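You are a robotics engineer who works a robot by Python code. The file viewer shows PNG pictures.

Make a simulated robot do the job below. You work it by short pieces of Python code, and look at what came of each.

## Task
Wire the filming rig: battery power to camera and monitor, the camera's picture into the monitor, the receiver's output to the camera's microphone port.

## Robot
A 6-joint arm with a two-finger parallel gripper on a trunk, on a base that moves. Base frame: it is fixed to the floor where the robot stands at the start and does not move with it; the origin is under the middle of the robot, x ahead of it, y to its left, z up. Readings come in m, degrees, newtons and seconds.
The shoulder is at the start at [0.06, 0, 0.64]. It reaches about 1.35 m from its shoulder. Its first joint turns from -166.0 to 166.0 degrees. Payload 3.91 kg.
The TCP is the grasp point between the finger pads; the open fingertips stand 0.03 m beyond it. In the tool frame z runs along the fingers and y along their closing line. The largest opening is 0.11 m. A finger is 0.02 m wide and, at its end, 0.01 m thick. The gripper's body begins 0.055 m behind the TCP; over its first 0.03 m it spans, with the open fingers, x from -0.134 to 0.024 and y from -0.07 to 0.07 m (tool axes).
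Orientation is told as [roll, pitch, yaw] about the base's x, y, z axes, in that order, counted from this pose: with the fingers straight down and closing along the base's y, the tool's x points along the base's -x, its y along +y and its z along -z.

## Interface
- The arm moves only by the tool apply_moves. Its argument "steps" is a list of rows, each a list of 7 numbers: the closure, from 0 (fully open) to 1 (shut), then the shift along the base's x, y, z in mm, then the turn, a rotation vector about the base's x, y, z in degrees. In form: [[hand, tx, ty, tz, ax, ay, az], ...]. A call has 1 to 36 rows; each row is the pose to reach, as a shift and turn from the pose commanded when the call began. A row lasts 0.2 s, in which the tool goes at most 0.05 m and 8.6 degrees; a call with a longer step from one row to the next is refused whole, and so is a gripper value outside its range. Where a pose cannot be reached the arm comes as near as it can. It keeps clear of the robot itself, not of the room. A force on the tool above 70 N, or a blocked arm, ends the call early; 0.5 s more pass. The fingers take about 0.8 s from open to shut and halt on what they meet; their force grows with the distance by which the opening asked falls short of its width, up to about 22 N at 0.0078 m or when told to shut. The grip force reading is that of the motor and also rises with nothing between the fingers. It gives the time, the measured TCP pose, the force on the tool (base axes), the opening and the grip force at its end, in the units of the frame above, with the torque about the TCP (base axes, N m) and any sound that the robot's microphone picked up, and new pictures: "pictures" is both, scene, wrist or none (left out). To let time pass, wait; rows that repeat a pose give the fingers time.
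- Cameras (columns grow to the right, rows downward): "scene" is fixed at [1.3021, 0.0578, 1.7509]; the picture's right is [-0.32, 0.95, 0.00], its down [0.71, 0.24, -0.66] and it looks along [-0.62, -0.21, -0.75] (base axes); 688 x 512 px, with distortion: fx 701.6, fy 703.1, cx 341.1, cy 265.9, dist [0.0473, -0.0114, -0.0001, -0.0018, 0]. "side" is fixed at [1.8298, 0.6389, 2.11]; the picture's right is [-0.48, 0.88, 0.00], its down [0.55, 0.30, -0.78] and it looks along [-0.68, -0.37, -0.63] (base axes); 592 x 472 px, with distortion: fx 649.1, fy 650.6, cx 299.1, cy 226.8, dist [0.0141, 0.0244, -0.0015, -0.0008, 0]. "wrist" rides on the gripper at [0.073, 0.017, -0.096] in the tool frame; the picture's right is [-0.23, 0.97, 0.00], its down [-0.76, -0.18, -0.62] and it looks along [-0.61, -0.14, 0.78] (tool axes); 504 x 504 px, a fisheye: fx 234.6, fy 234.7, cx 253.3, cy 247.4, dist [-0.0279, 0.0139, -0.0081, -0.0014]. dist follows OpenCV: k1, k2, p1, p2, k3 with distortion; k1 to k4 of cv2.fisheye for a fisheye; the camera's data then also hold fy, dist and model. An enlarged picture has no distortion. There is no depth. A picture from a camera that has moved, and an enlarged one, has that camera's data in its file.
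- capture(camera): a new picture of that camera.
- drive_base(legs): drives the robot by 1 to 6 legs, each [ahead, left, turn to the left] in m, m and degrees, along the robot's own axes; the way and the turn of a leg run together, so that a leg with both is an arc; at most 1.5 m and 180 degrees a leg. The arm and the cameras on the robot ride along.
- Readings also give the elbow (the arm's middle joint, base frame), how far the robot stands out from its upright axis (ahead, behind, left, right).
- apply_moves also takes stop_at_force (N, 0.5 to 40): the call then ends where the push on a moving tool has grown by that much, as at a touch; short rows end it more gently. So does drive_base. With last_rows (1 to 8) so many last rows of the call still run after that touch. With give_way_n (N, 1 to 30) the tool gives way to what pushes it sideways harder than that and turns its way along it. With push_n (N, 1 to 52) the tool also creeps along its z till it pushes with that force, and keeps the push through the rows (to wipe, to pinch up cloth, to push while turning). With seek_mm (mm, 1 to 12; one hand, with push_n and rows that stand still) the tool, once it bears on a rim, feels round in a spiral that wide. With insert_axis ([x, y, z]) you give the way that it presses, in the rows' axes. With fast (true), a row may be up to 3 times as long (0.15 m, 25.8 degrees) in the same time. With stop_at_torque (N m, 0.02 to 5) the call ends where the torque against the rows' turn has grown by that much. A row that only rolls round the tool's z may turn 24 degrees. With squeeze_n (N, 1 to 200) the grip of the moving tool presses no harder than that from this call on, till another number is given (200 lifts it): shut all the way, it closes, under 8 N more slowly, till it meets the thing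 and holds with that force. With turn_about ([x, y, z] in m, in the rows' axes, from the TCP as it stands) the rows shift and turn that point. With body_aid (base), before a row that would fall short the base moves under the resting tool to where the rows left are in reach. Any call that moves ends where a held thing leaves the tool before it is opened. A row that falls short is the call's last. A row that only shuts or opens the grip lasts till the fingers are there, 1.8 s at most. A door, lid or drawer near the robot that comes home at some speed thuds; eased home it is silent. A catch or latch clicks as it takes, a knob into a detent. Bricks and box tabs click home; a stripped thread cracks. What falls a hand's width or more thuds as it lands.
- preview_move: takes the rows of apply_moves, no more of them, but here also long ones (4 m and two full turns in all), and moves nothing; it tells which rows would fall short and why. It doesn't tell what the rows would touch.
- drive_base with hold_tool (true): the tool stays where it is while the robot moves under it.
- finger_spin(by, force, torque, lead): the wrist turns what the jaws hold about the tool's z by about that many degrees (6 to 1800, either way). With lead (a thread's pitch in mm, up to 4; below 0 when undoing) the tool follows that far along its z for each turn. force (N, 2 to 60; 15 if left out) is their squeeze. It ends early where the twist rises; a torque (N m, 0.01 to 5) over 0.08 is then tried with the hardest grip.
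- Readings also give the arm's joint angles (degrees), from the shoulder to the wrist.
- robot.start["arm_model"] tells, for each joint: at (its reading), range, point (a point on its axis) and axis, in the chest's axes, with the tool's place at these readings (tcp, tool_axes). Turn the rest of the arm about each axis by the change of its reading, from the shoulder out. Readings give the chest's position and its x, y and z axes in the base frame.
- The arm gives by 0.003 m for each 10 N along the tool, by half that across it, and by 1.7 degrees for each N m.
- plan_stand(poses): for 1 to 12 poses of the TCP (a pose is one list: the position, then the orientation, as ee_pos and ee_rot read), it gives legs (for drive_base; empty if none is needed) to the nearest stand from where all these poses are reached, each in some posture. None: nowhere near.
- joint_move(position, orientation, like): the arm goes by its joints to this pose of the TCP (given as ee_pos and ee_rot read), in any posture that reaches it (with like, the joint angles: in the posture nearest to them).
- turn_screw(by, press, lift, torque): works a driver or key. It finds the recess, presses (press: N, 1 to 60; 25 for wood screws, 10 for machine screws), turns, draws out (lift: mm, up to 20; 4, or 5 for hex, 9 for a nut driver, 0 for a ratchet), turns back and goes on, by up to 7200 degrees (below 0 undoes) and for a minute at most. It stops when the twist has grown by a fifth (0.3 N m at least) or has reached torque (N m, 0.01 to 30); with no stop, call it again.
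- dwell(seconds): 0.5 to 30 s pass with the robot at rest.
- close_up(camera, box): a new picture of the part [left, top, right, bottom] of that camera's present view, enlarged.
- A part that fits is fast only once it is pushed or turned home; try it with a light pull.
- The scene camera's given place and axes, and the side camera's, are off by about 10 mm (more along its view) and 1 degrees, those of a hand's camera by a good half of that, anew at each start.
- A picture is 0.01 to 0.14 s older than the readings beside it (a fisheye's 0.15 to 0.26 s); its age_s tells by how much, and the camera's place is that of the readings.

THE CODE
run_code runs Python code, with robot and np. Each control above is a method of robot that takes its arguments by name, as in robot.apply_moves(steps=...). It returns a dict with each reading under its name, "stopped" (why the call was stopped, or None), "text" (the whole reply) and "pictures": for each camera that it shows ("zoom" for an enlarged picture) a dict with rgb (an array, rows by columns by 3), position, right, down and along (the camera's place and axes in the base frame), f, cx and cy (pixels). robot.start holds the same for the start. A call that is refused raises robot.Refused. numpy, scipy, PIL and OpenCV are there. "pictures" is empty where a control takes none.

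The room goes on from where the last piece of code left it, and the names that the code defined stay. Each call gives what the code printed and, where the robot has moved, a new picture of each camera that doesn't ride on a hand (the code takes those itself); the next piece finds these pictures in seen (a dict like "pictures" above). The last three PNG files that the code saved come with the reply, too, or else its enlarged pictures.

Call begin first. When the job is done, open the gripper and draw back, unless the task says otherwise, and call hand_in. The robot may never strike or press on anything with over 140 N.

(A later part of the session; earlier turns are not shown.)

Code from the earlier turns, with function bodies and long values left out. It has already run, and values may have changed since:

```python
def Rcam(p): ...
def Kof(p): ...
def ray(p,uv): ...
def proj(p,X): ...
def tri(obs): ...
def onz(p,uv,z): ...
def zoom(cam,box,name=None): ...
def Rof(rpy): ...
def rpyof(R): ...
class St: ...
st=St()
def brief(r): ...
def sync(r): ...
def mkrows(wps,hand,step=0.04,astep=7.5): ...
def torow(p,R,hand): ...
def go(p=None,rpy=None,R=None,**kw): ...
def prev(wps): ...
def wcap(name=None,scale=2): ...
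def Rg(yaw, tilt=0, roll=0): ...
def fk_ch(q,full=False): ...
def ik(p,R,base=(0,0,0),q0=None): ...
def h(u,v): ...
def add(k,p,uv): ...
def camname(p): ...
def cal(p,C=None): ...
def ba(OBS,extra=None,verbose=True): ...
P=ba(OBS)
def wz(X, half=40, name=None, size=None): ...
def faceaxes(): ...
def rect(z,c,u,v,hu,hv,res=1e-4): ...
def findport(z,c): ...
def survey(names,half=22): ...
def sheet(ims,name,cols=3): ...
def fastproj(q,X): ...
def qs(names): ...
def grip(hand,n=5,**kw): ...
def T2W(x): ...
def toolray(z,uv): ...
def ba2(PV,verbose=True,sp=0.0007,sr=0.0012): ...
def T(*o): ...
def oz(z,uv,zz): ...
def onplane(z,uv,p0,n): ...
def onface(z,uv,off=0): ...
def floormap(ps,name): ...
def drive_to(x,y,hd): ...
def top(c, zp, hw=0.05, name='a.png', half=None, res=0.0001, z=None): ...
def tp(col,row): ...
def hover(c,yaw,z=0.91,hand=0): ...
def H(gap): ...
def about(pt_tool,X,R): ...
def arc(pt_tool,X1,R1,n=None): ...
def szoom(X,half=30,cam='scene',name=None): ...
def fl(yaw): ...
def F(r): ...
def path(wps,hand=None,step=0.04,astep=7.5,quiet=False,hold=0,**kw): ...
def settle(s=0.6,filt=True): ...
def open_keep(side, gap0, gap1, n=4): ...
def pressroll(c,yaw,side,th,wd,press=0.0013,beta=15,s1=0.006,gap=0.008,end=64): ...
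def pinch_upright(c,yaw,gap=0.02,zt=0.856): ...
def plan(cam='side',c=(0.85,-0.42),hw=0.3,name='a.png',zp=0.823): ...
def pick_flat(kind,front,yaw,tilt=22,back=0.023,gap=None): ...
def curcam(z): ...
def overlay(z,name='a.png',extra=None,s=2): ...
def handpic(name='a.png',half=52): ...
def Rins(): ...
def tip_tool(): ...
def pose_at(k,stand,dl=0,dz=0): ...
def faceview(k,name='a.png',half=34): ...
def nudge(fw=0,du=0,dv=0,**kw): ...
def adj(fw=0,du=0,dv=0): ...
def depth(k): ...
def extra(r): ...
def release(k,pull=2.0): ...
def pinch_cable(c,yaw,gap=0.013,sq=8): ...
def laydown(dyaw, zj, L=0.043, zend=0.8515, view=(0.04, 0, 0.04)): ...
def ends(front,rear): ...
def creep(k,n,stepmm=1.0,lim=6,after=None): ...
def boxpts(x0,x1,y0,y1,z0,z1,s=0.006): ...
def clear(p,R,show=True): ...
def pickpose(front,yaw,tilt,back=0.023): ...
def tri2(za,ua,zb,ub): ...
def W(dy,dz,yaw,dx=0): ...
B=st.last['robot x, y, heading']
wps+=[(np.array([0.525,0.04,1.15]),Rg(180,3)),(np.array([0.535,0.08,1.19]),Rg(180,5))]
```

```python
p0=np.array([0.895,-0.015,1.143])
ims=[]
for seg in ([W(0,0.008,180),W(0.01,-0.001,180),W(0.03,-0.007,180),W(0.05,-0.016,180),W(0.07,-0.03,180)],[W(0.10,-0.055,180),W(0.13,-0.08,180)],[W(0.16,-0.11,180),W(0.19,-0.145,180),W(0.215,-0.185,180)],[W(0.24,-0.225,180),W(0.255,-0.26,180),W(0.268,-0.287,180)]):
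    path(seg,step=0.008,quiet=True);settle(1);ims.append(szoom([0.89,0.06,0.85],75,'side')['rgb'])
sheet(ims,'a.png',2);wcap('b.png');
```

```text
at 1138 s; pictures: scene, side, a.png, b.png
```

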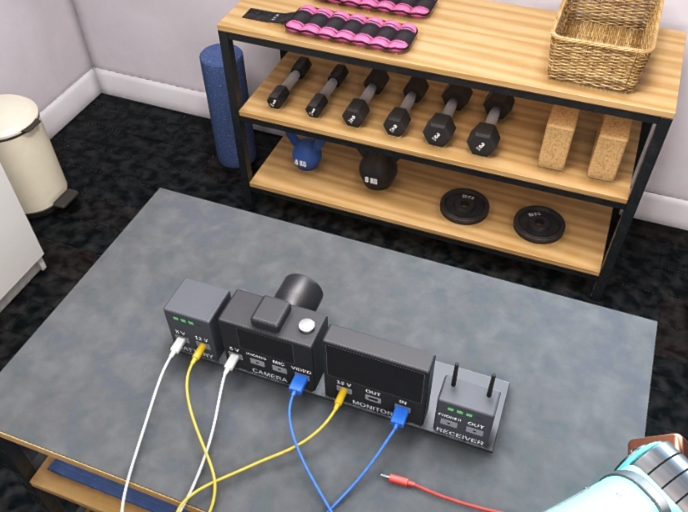

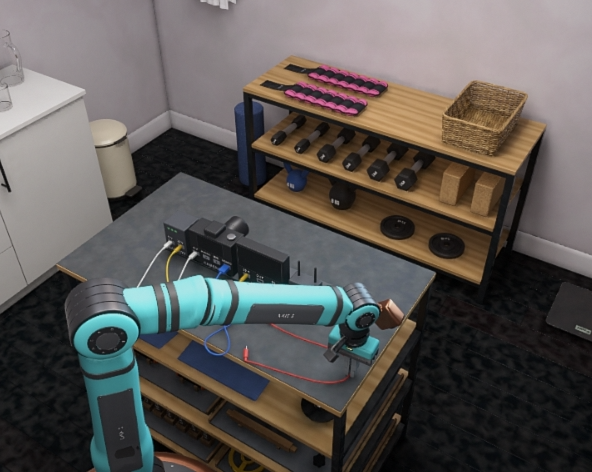

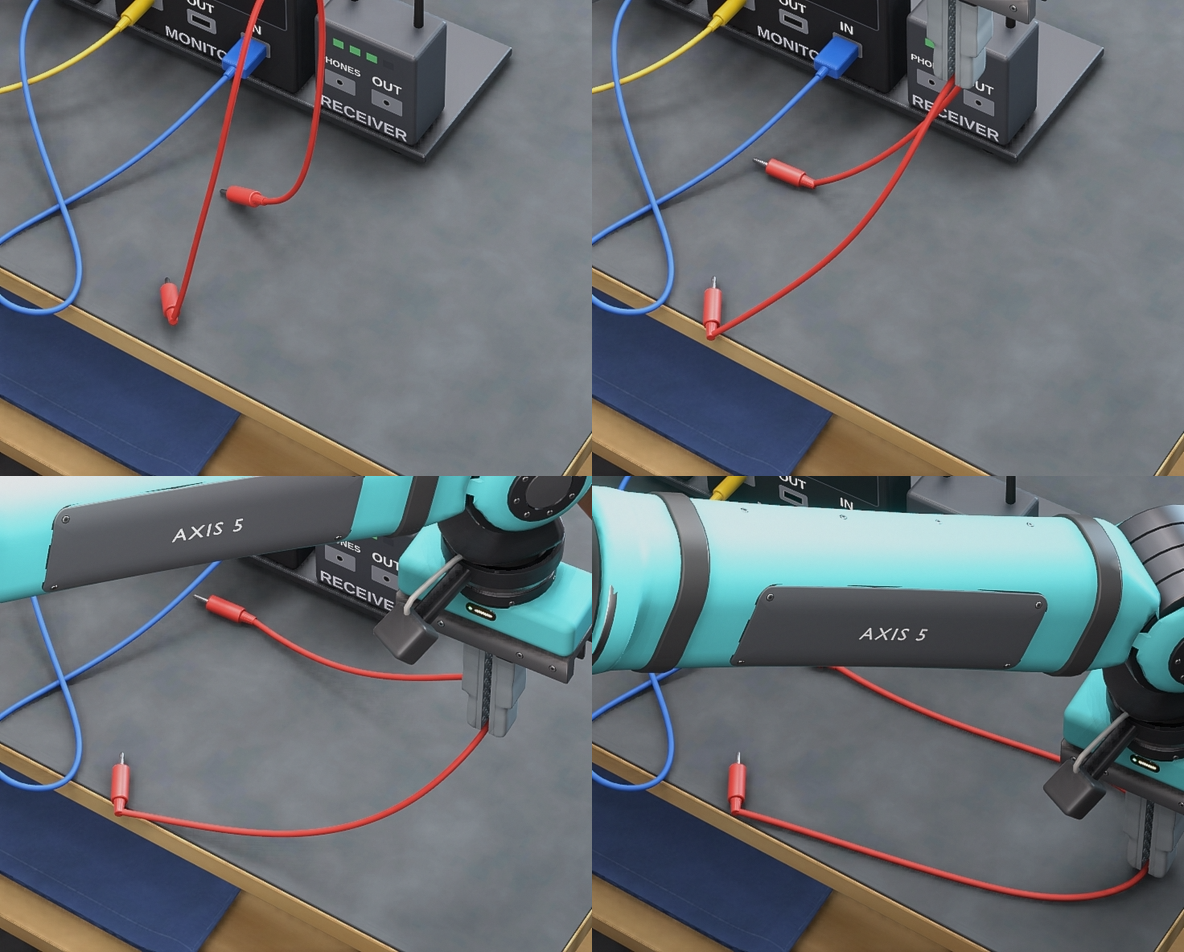

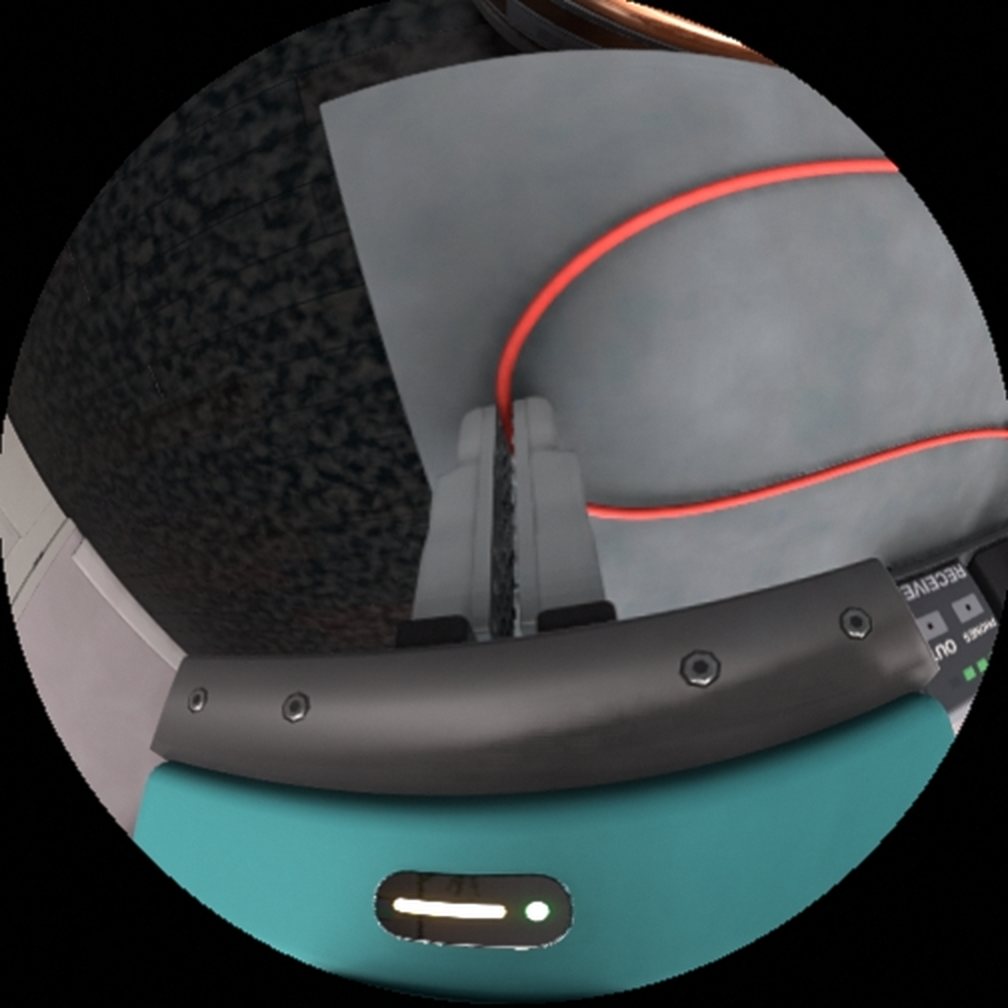

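```python
path([(np.array([0.88,0.262,0.855]),Rg(168,0)),(np.array([0.865,0.268,0.853]),Rg(158,0))],step=0.005,astep=3,quiet=True);settle()
for g in (0.006,0.010,0.016,0.022): grip(H(g),3)
go(st.p+[0,0,0.08],step=0.01,quiet=True)
go([0.87,0.04,1.04],R=Rg(185,0),quiet=True,hand=0);settle()
top((0.89,0.09),0.826,0.19,'a.png',res=4e-4);
```

```text
at 1150 s; pictures: scene, side, a.png
```

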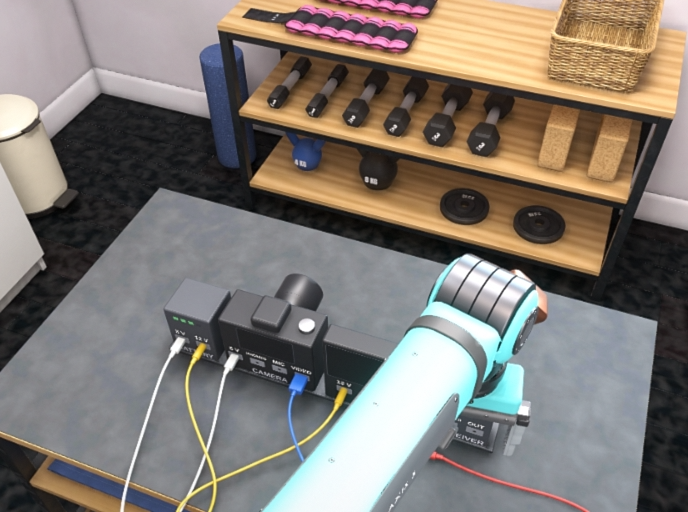

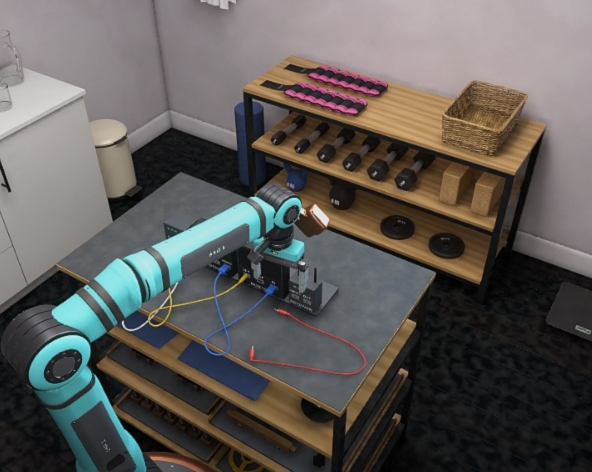

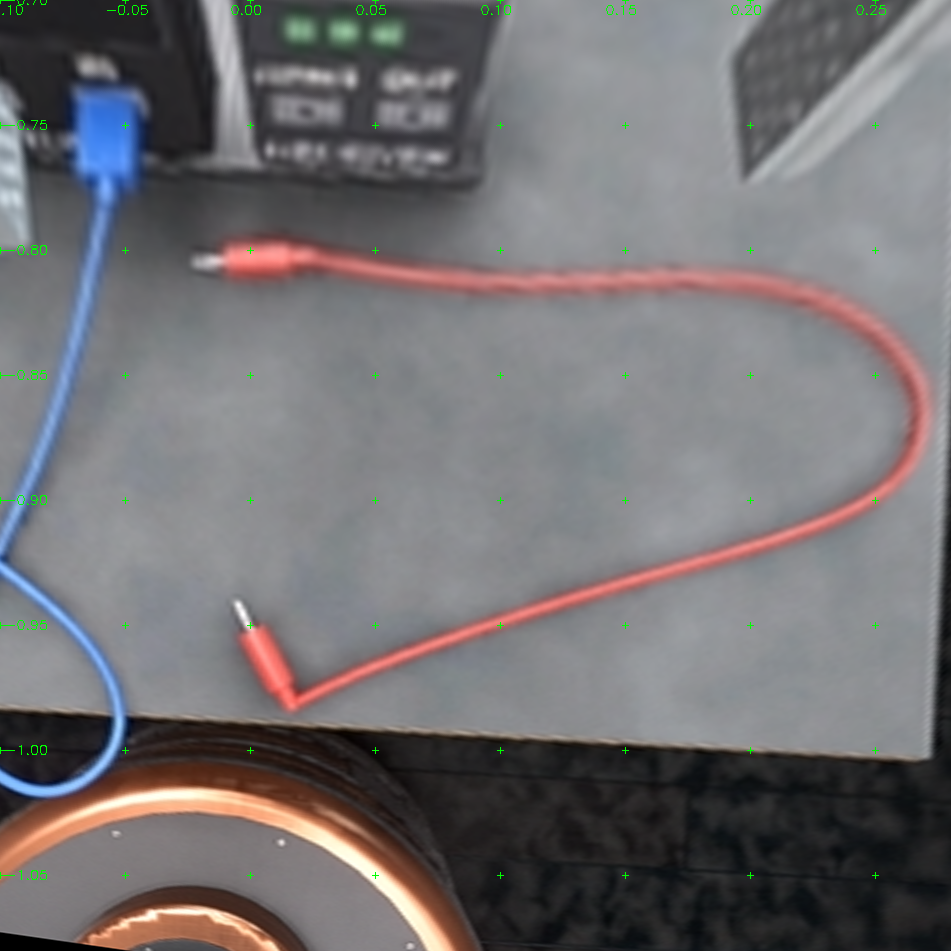

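```python
hover((0.963,0.006),207,0.93)
top((0.963,0.006),0.8255,0.04,'a.png')
pp=pickpose((0.952,0.0),207,27,0.022);clear(*pp);print(ik(*pp,B))
print([ (j['range']) for j in robot.start['arm_model']['joints']] if 'joints' in robot.start['arm_model'] else robot.start['arm_model'])
```

```text
[(68.9, 'bar', 'table'), (91.6, 'copper', 'rec'), (93.8, 'gray', 'table')]
(array([ 28.2, -26.3, 137.9,  27.2,  56.3, -70.2]), 0.0)
{'at': [-41.8, 3.35, 0.0, 76.96, -0.12, 99.51, 41.81], 'range': [[-164.0, 164.0], [-84.0, 118.0], [0.0, 0.0], [2.0, 147.0], [-164.0, 164.0], [-115.0, 115.0], [-172.0, 172.0]], 'point': [[-0.0013, -0.0008, -0.1493], [-0.0017, -0.001, 0.0007], [0.0056, 0.0057, 0.1782], [0.0569, 0.052, 0.59], [0.1796, 0.1617, 0.6656], [0.4528, 0.4061, 0.7293], [0.4533, 0.4062, 0.6593]], 'axis': [[0.0027, 0.0015, -1.0], [-0.6666, 0.7454, -0.0006], [0.0, 0.0, 0.0], [-0.6666, 0.7454, -0.0006], [0.7343, 0.6568, 0.1714], [-0.6663, 0.7457, -0.0028], [0.0064, 0.002, -1.0]], 'slides': [False, False, False, False, False, False, False], 'tcp': [0.4542, 0.4065, 0.5243], 'tool_axes': [[-1.0, 0.0005, -0.0064], [0.0005, 1.0, 0.002], [0.0064, 0.002, -1.0]]}
at 1152 s; pictures: scene, side, a.png
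```

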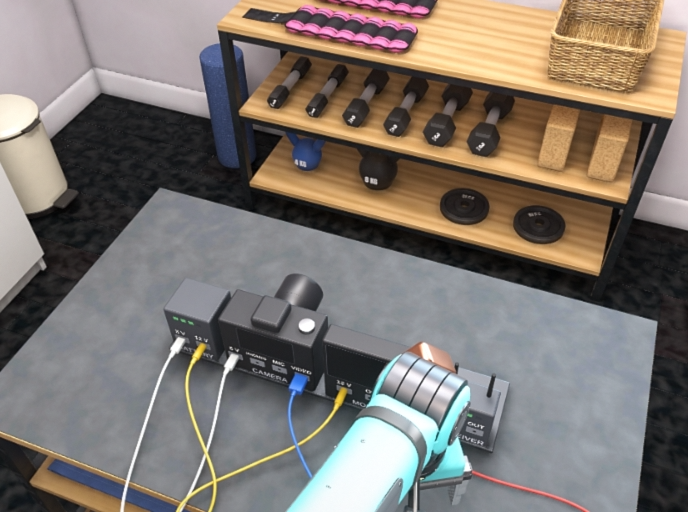

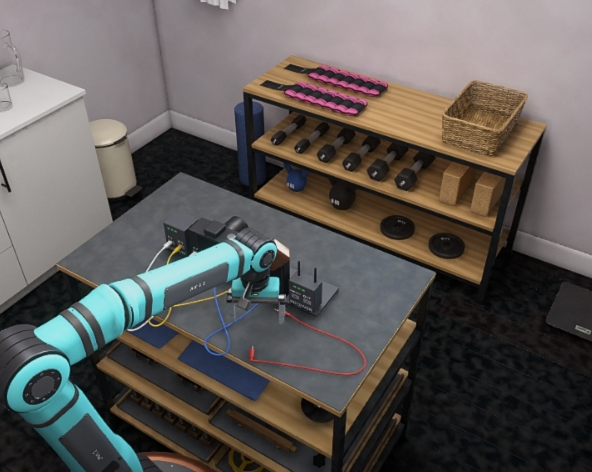

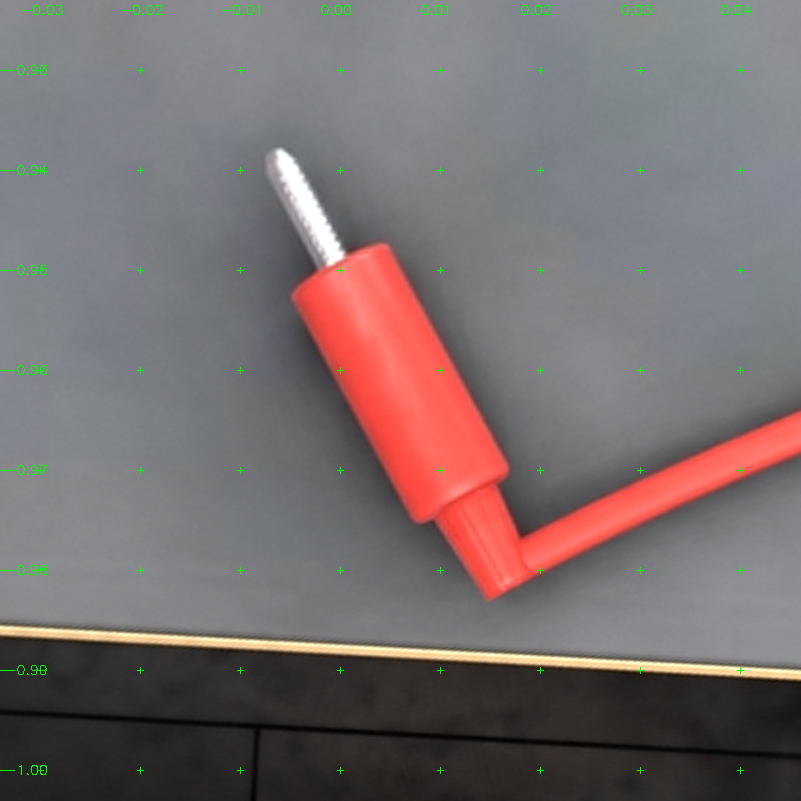

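```python
a,y=ends((340,270),(462,496))
go(st.p+[0,0,0.01],hand=H(0.021),quiet=True)
pick_flat('jack',a,y,27,back=0.022,gap=0.021)
go(st.p+[0,0,0.03],step=0.01,quiet=True);settle()
adj(0.5,-0.2,0.6);handpic()
for s in (0.006,-0.0135): clear(*pose_at('cmic',s))
print(ik(*pose_at('cmic',0),B))
```

```text
[0.95   0.     0.8255] 208.36119432957378 0.025682678987987175
pos [0.9728 0.0126 0.8506] rot [0.5, -27.1, -151.6] F [0.4, 0.1, 0.9] T [-0.01, -0.02, 0.0] gap 0.0204 ff 0.1 J [28.0, -25.8, 0.0, 137.4, 27.8, 57.1, -71.6] stop: stopped in row 12: the force on the tool changed by as much as was asked; the commanded pose now lies on the row's line, as far along as the tool got
   > joints allow a turn about the tool's z of: [240.0, -100.0]
   > stopped in row 12: the force on the tool changed by as much as was asked; the commanded pose now lies on the row's line, as far along as the tool got
touch dz -0.0006701007230464073 [ 0.32 -0.02 -0.17]
gap 0.0097 22.0 [-0.02 -0.05  0.22]
[(5.0, 'copper', 'mon'), (11.0, 'copper', 'hump'), (19.7, 'copper', 'knob')]
[(5.0, 'copper', 'mon'), (11.0, 'copper', 'hump'), (17.0, 'copper', 'knob')]
(array([-20.8, -11.3, 122.7, -13.4,  44. ,  28.4]), 0.0)
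at 1167 s; pictures: scene, side, a.png
```

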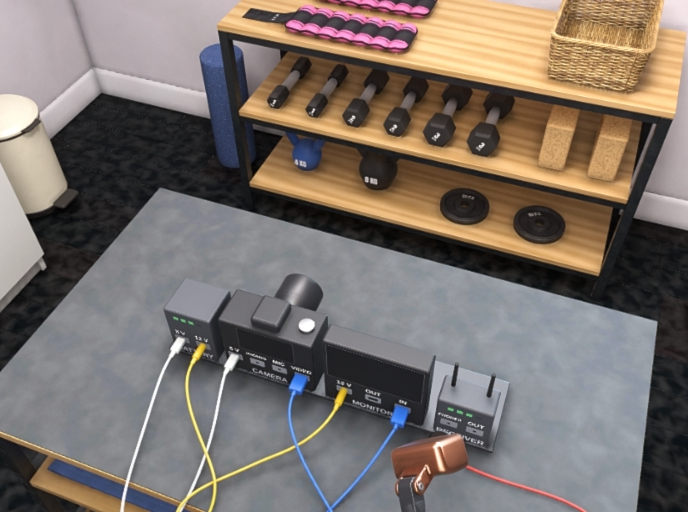

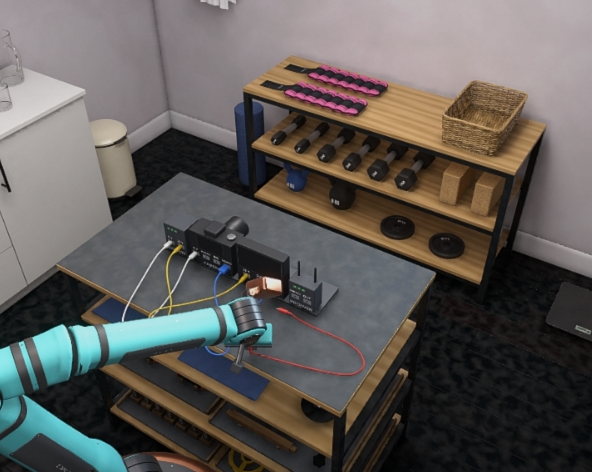

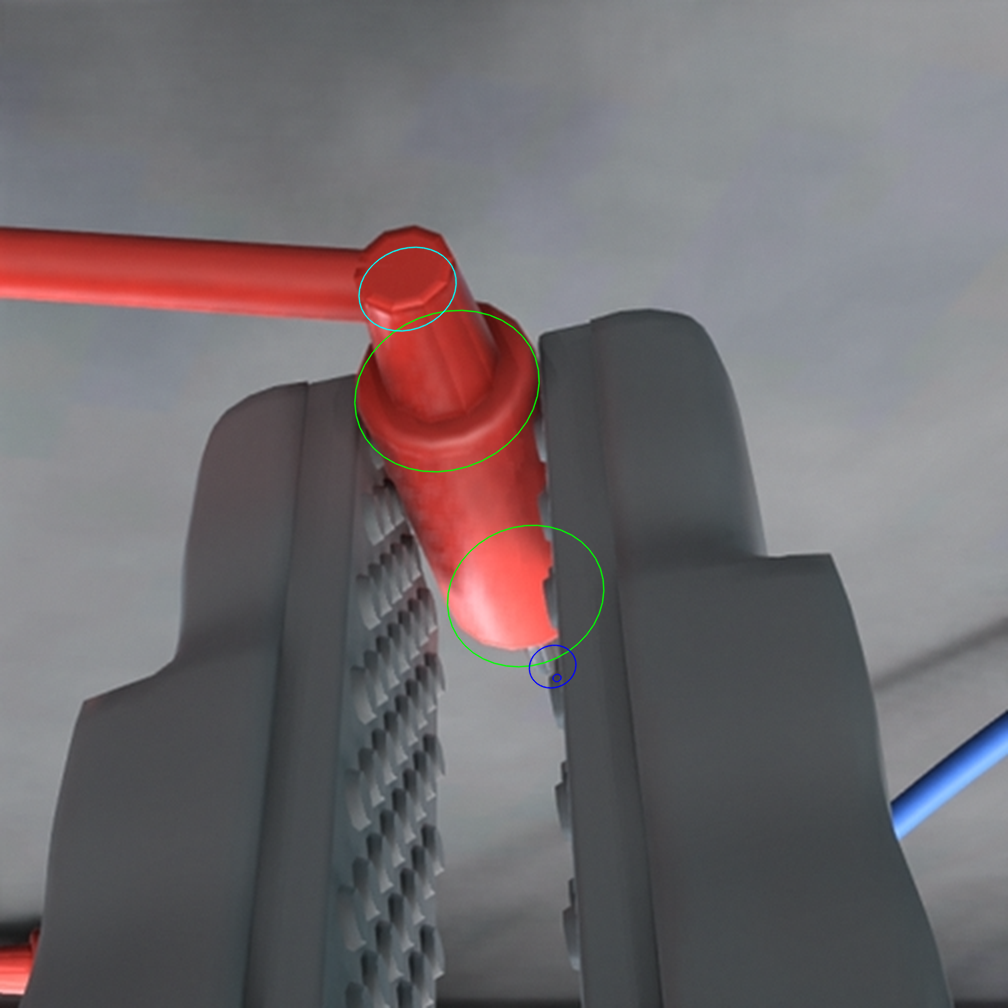

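```python
adj(-0.6,0,-0.9)
k='cmic';R1=Rins()
tipw=T2W(tip_tool())
path(arc(tip_tool(),tipw+[-0.04,0.02,0.10],st.R),step=0.02,quiet=True)
print(ik(about(tip_tool(),[0.86,0.22,1.36],R1),R1,B))
path(arc(tip_tool(),[0.87,0.15,1.15],R1),step=0.02,quiet=True)
path(arc(tip_tool(),[0.86,0.22,1.30],R1),step=0.015,quiet=True);settle()
szoom([0.85,0.12,0.95],110,'side','a.png');print(F(st.last))
plan('scene',(0.8,0.1),0.2,'b.png');
```

```text
(array([ 41.4,  -2.5,  59.7,  17.7, 101.4, -34.6]), 0.0)
[-0.11 -0.37 -0.17]
at 1180 s; pictures: scene, side, a.png, b.png
```

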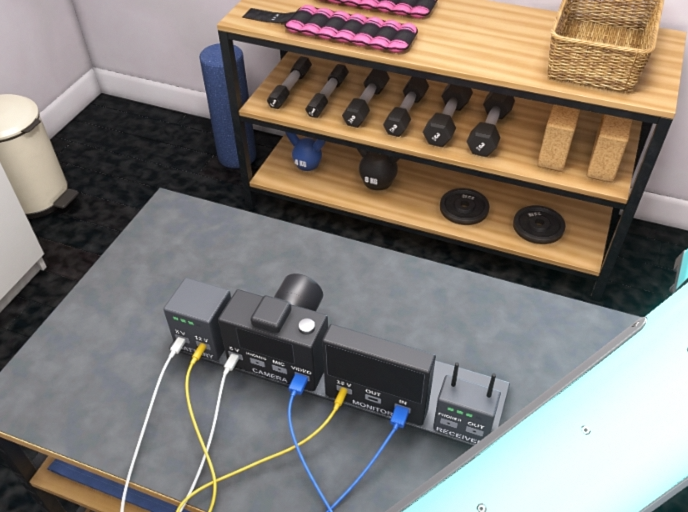

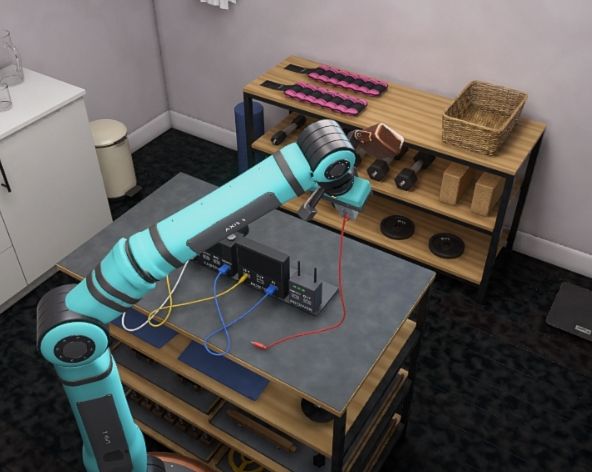

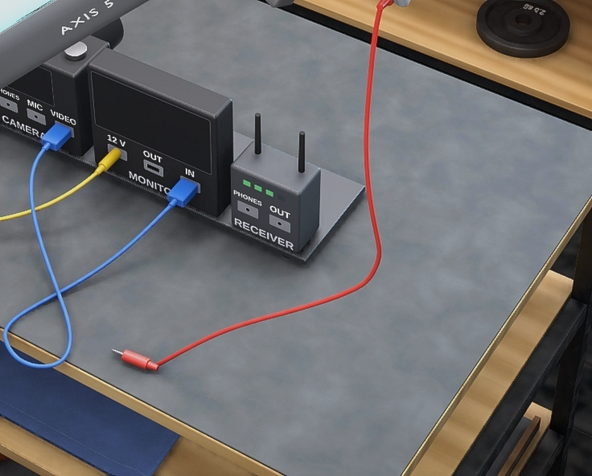

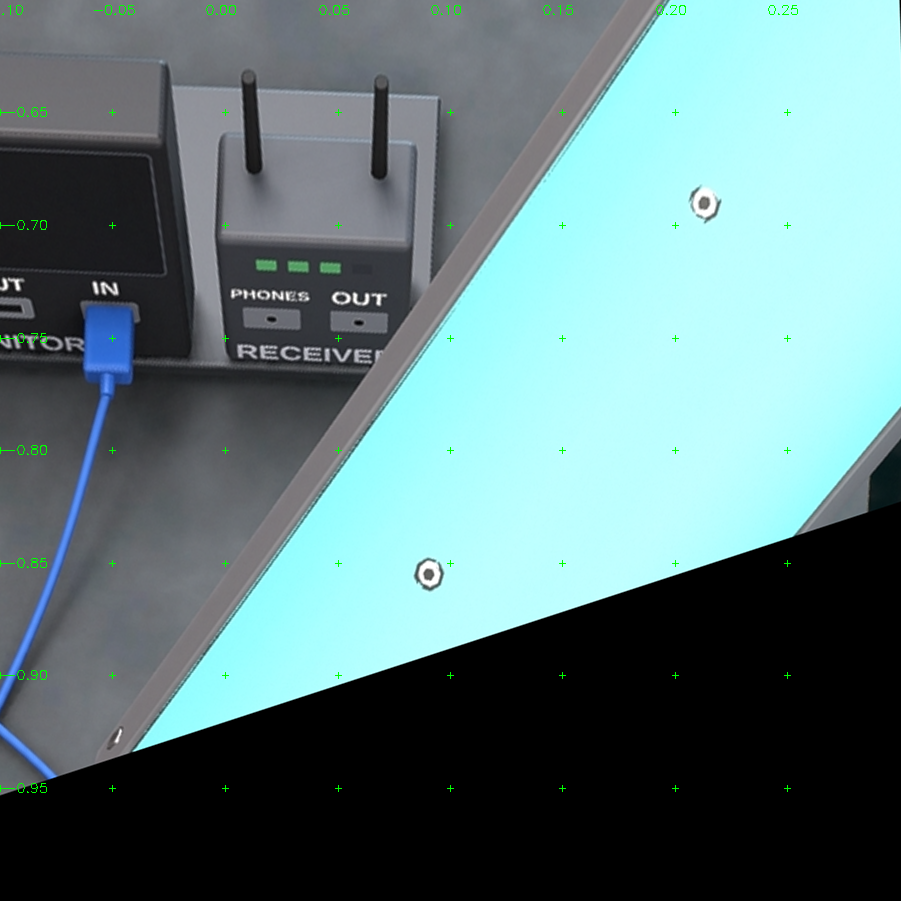

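```python
print(ik(about(tip_tool(),[0.82,0.2,1.45],R1),R1,B))
path(arc(tip_tool(),[0.84,0.19,1.37],R1),step=0.01,quiet=True)
path(arc(tip_tool(),[0.82,0.19,1.41],R1),step=0.006,quiet=True);settle(1)
ims=[szoom([0.87,0.15,0.88],60,'side')['rgb']]
path(arc(tip_tool(),[0.80,0.20,1.435],R1),step=0.006,quiet=True);settle(2)
ims.append(szoom([0.87,0.15,0.88],60,'side')['rgb']);sheet(ims,'a.png',2);print(st.last['joint angles'])
```

```text
(array([ 36.2,  10.1,  30.9,  17.2, 115.8, -25.6]), 0.0)
[34.9, 9.3, 0.0, 34.0, 16.3, 113.1, -25.5]
at 1192 s; pictures: scene, side, a.png
```

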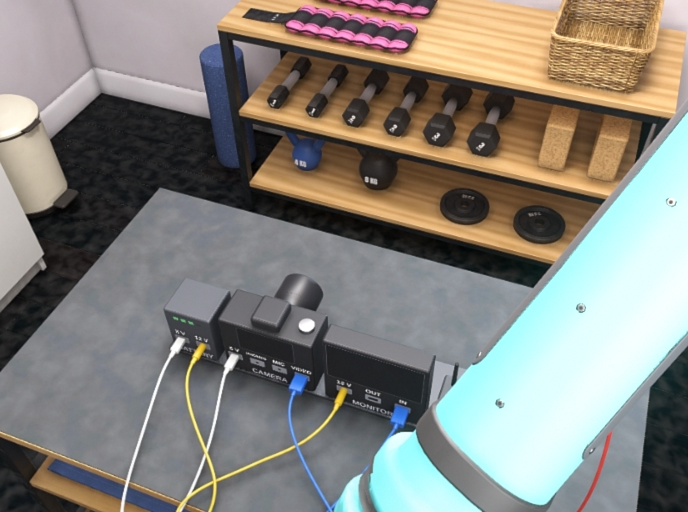

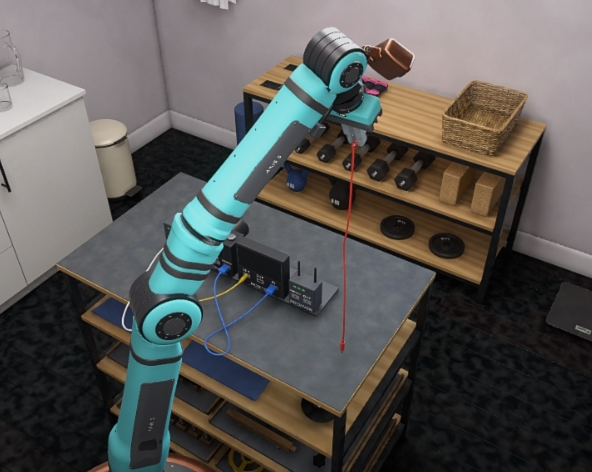

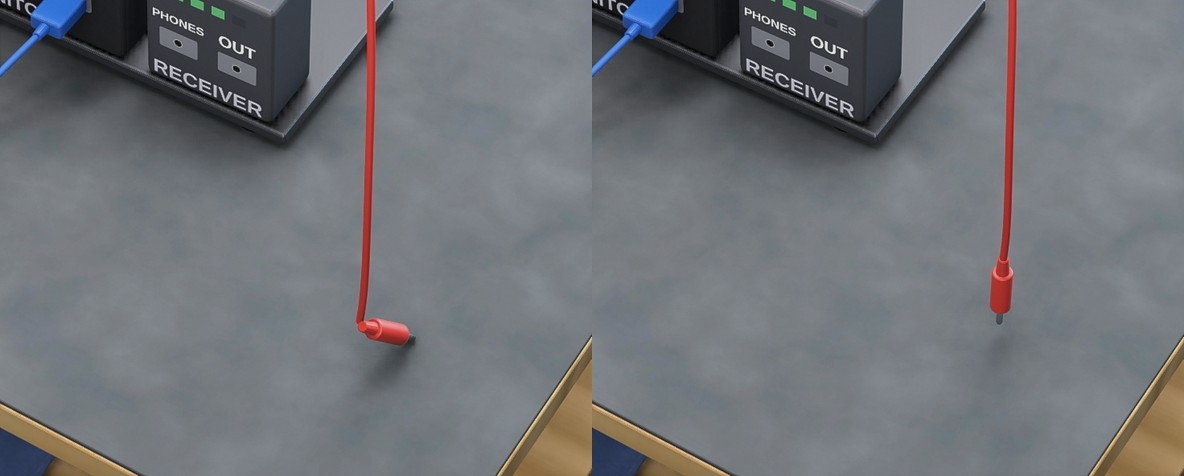

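```python
TT=lambda X:(about(tip_tool(),X,R1),R1)
path([TT(X) for X in ([0.785,0.215,1.433],)],step=0.004,quiet=True);settle(3)
path([TT(X) for X in ([0.79,0.20,1.422],[0.80,0.17,1.41],[0.82,0.12,1.385],[0.84,0.05,1.33],[0.85,-0.03,1.25],[0.85,-0.12,1.14],[0.84,-0.2,1.02])],step=0.012,quiet=True);settle()
szoom([0.87,0.05,0.85],100,'side','c.png')
p1,R1=pose_at(k,0.06,dz=0.05);p2,_=pose_at(k,0.03,dz=0.014);p3,_=pose_at(k,0.014,dz=0.002);p4,_=pose_at(k,0.006)
go(p1,R=R1,step=0.015,quiet=True);settle();wcap('b.png');print(F(st.last))
```

```text
[ 0.44  0.01 -0.26]
at 1213 s; pictures: scene, side, c.png, b.png
```

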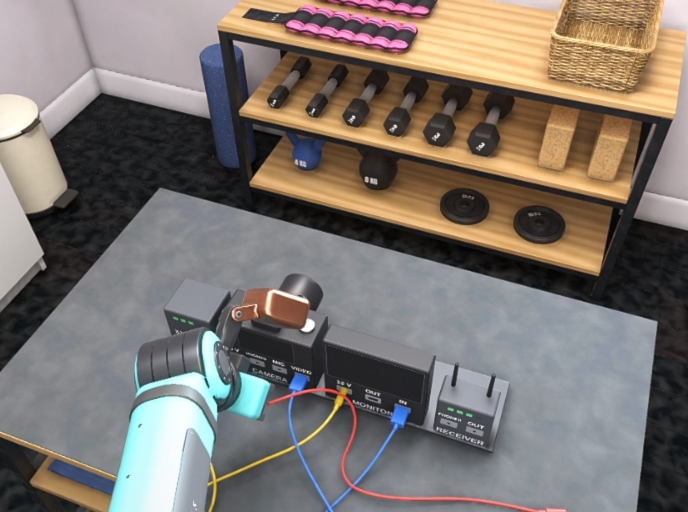

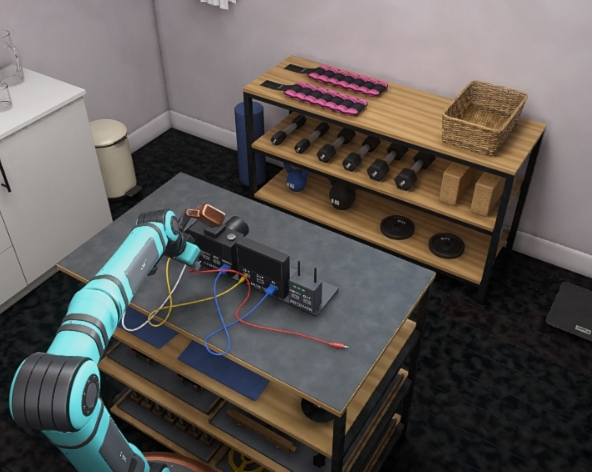

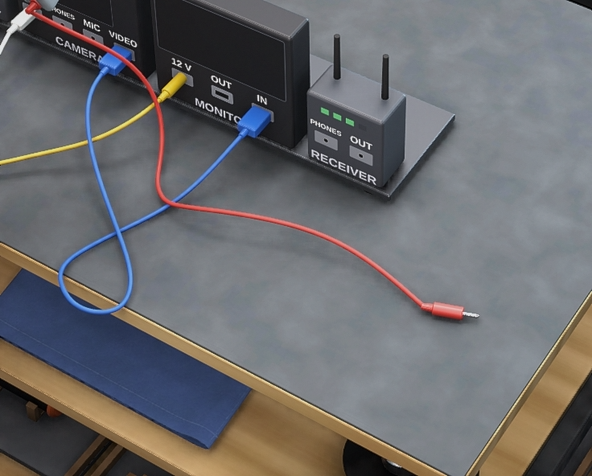

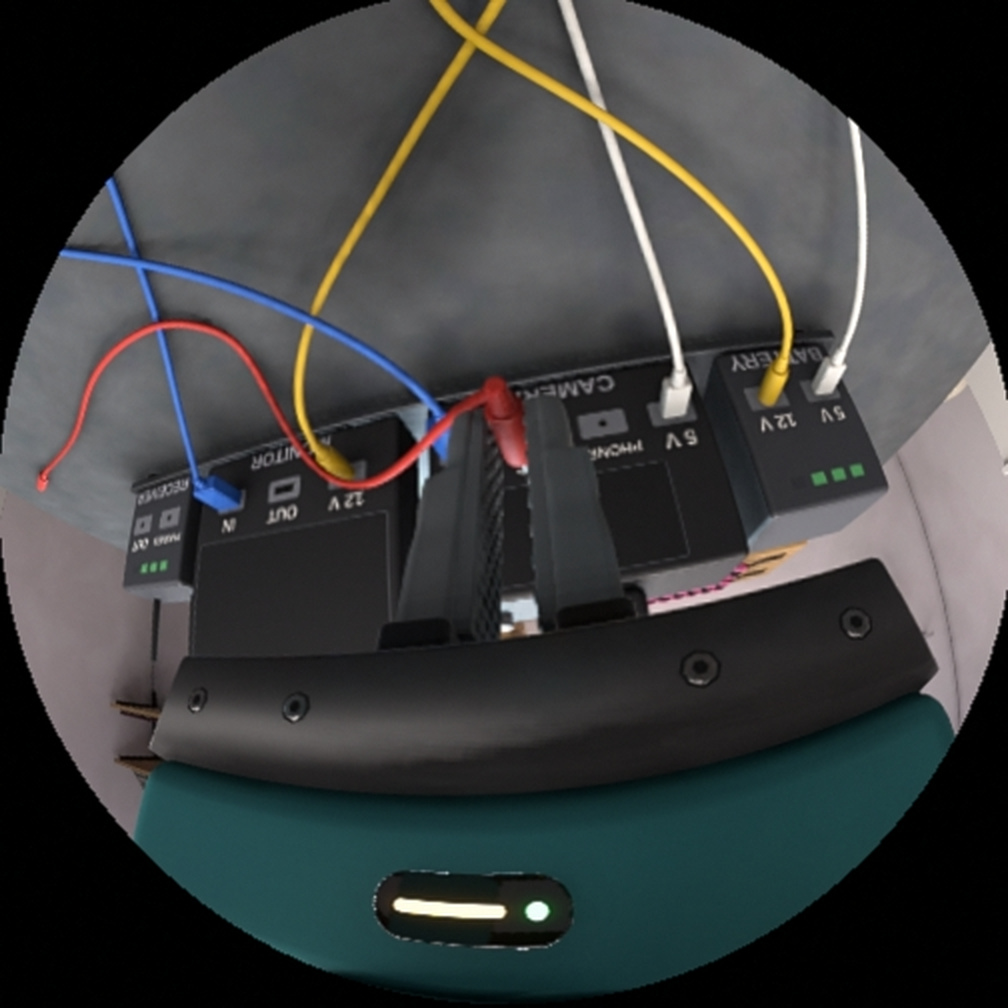

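```python
P[k]=P[k]+[0,0.0005,-0.0002]
p2,_=pose_at(k,0.03,dz=0.022);p3,_=pose_at(k,0.014,dz=0.008);p4,_=pose_at(k,0.006)
path([(p2,R1),(p3,R1)],step=0.008,quiet=True,stop_at_force=4);settle()
go(p4,step=0.003,quiet=True,stop_at_force=3);settle();settle()
faceview(k,'a.png',half=40);handpic('b.png',90);print(F(st.last),st.last['joint angles'])
```

```text
standoff mm 6.3 prior hole at [-0.1 -1. ]
[ 0.61 -0.32  0.35] [-21.2, -11.9, 0.0, 122.8, -13.7, 44.6, 28.8]
at 1219 s; pictures: scene, side, a.png, b.png
```

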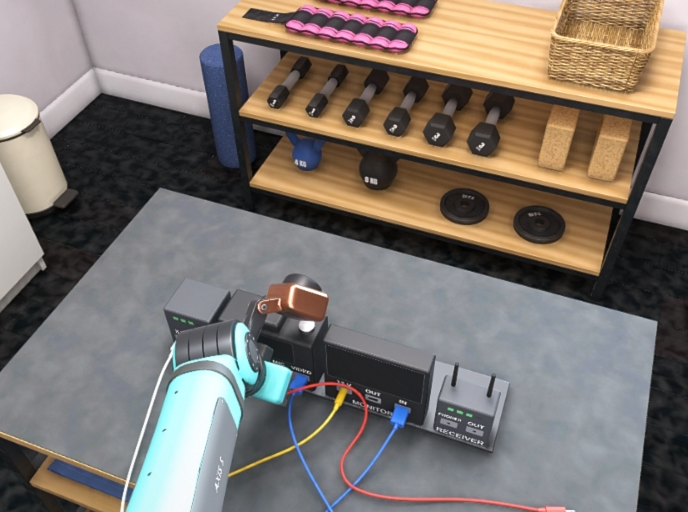

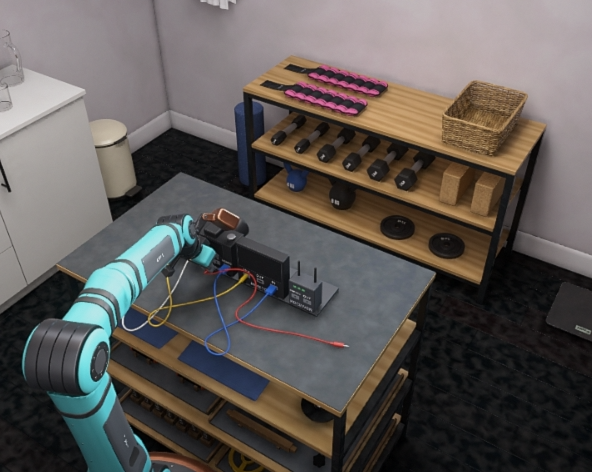

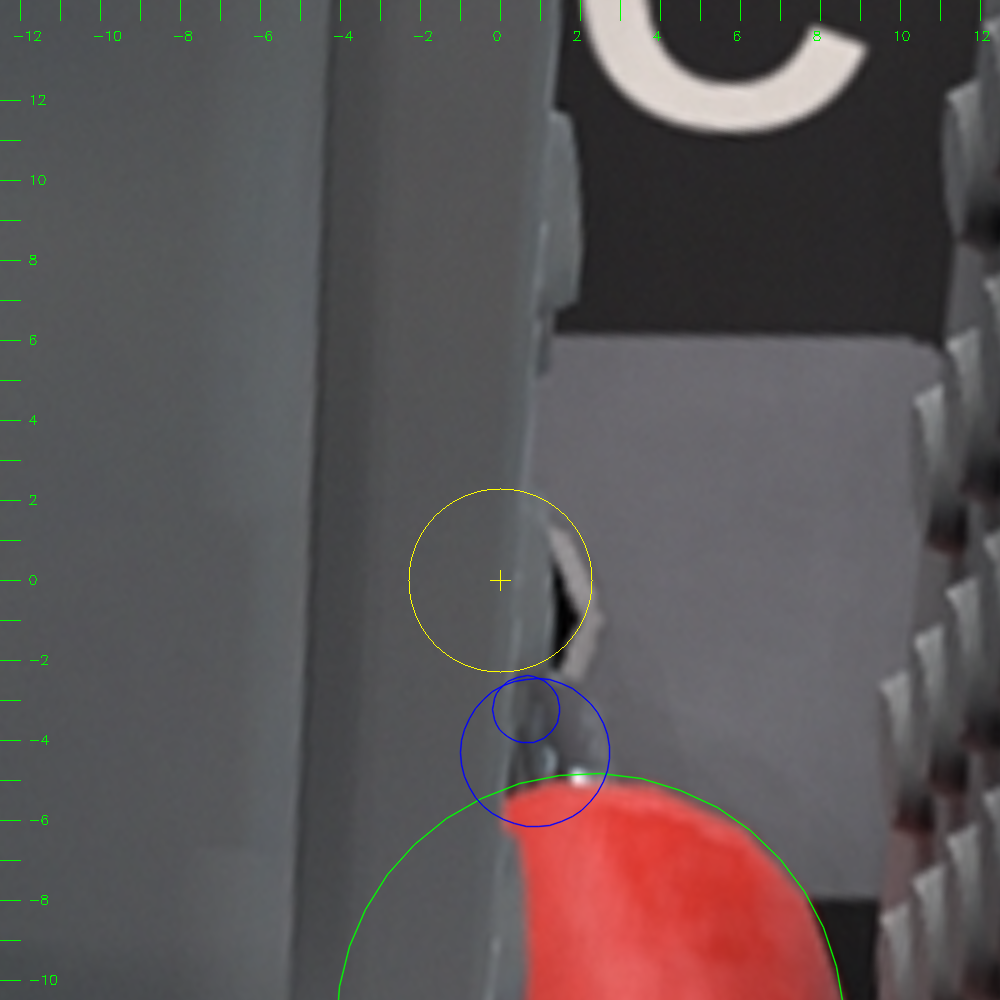

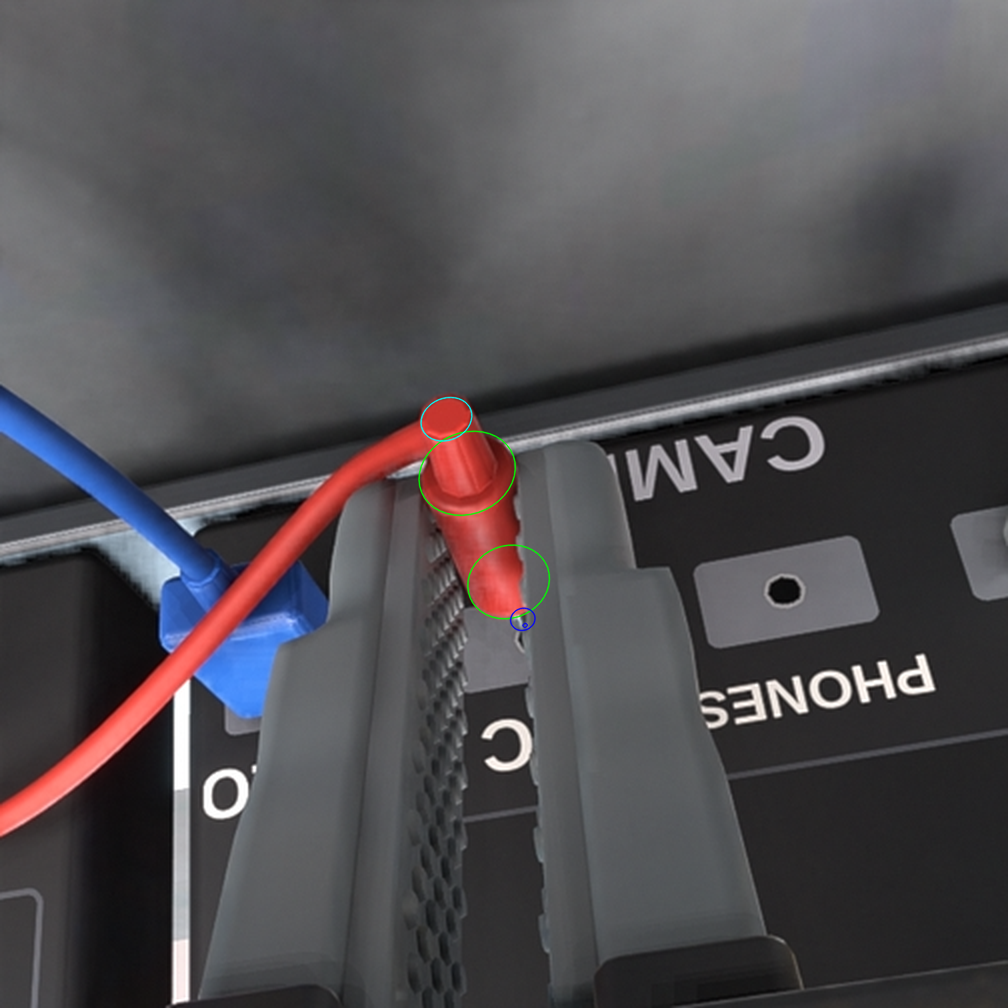

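```python
nudge(2,-0.3,-0.7);settle(filt=False)
faceview(k,'b.png',half=40)
creep(k,5,lim=3);settle(filt=False)
faceview(k,'a.png',half=40);
```

```text
standoff mm 3.4 prior hole at [0.7 0.5]
depth -3.2  F back 0.3 u -0.1 v 0.1 0.0097 []
depth -2.1  F back -0.1 u -0.2 v 0.1 0.0097 []
depth -0.8  F back 0.1 u 0.0 v 0.2 0.0097 []
depth 0.3  F back 0.5 u -0.0 v 0.1 0.0097 []
depth 1.4  F back 0.3 u 0.1 v -0.0 0.0097 []
standoff mm -1.1 prior hole at [ 0.8 -0.4]
at 1226 s; pictures: scene, side, b.png, a.png
```

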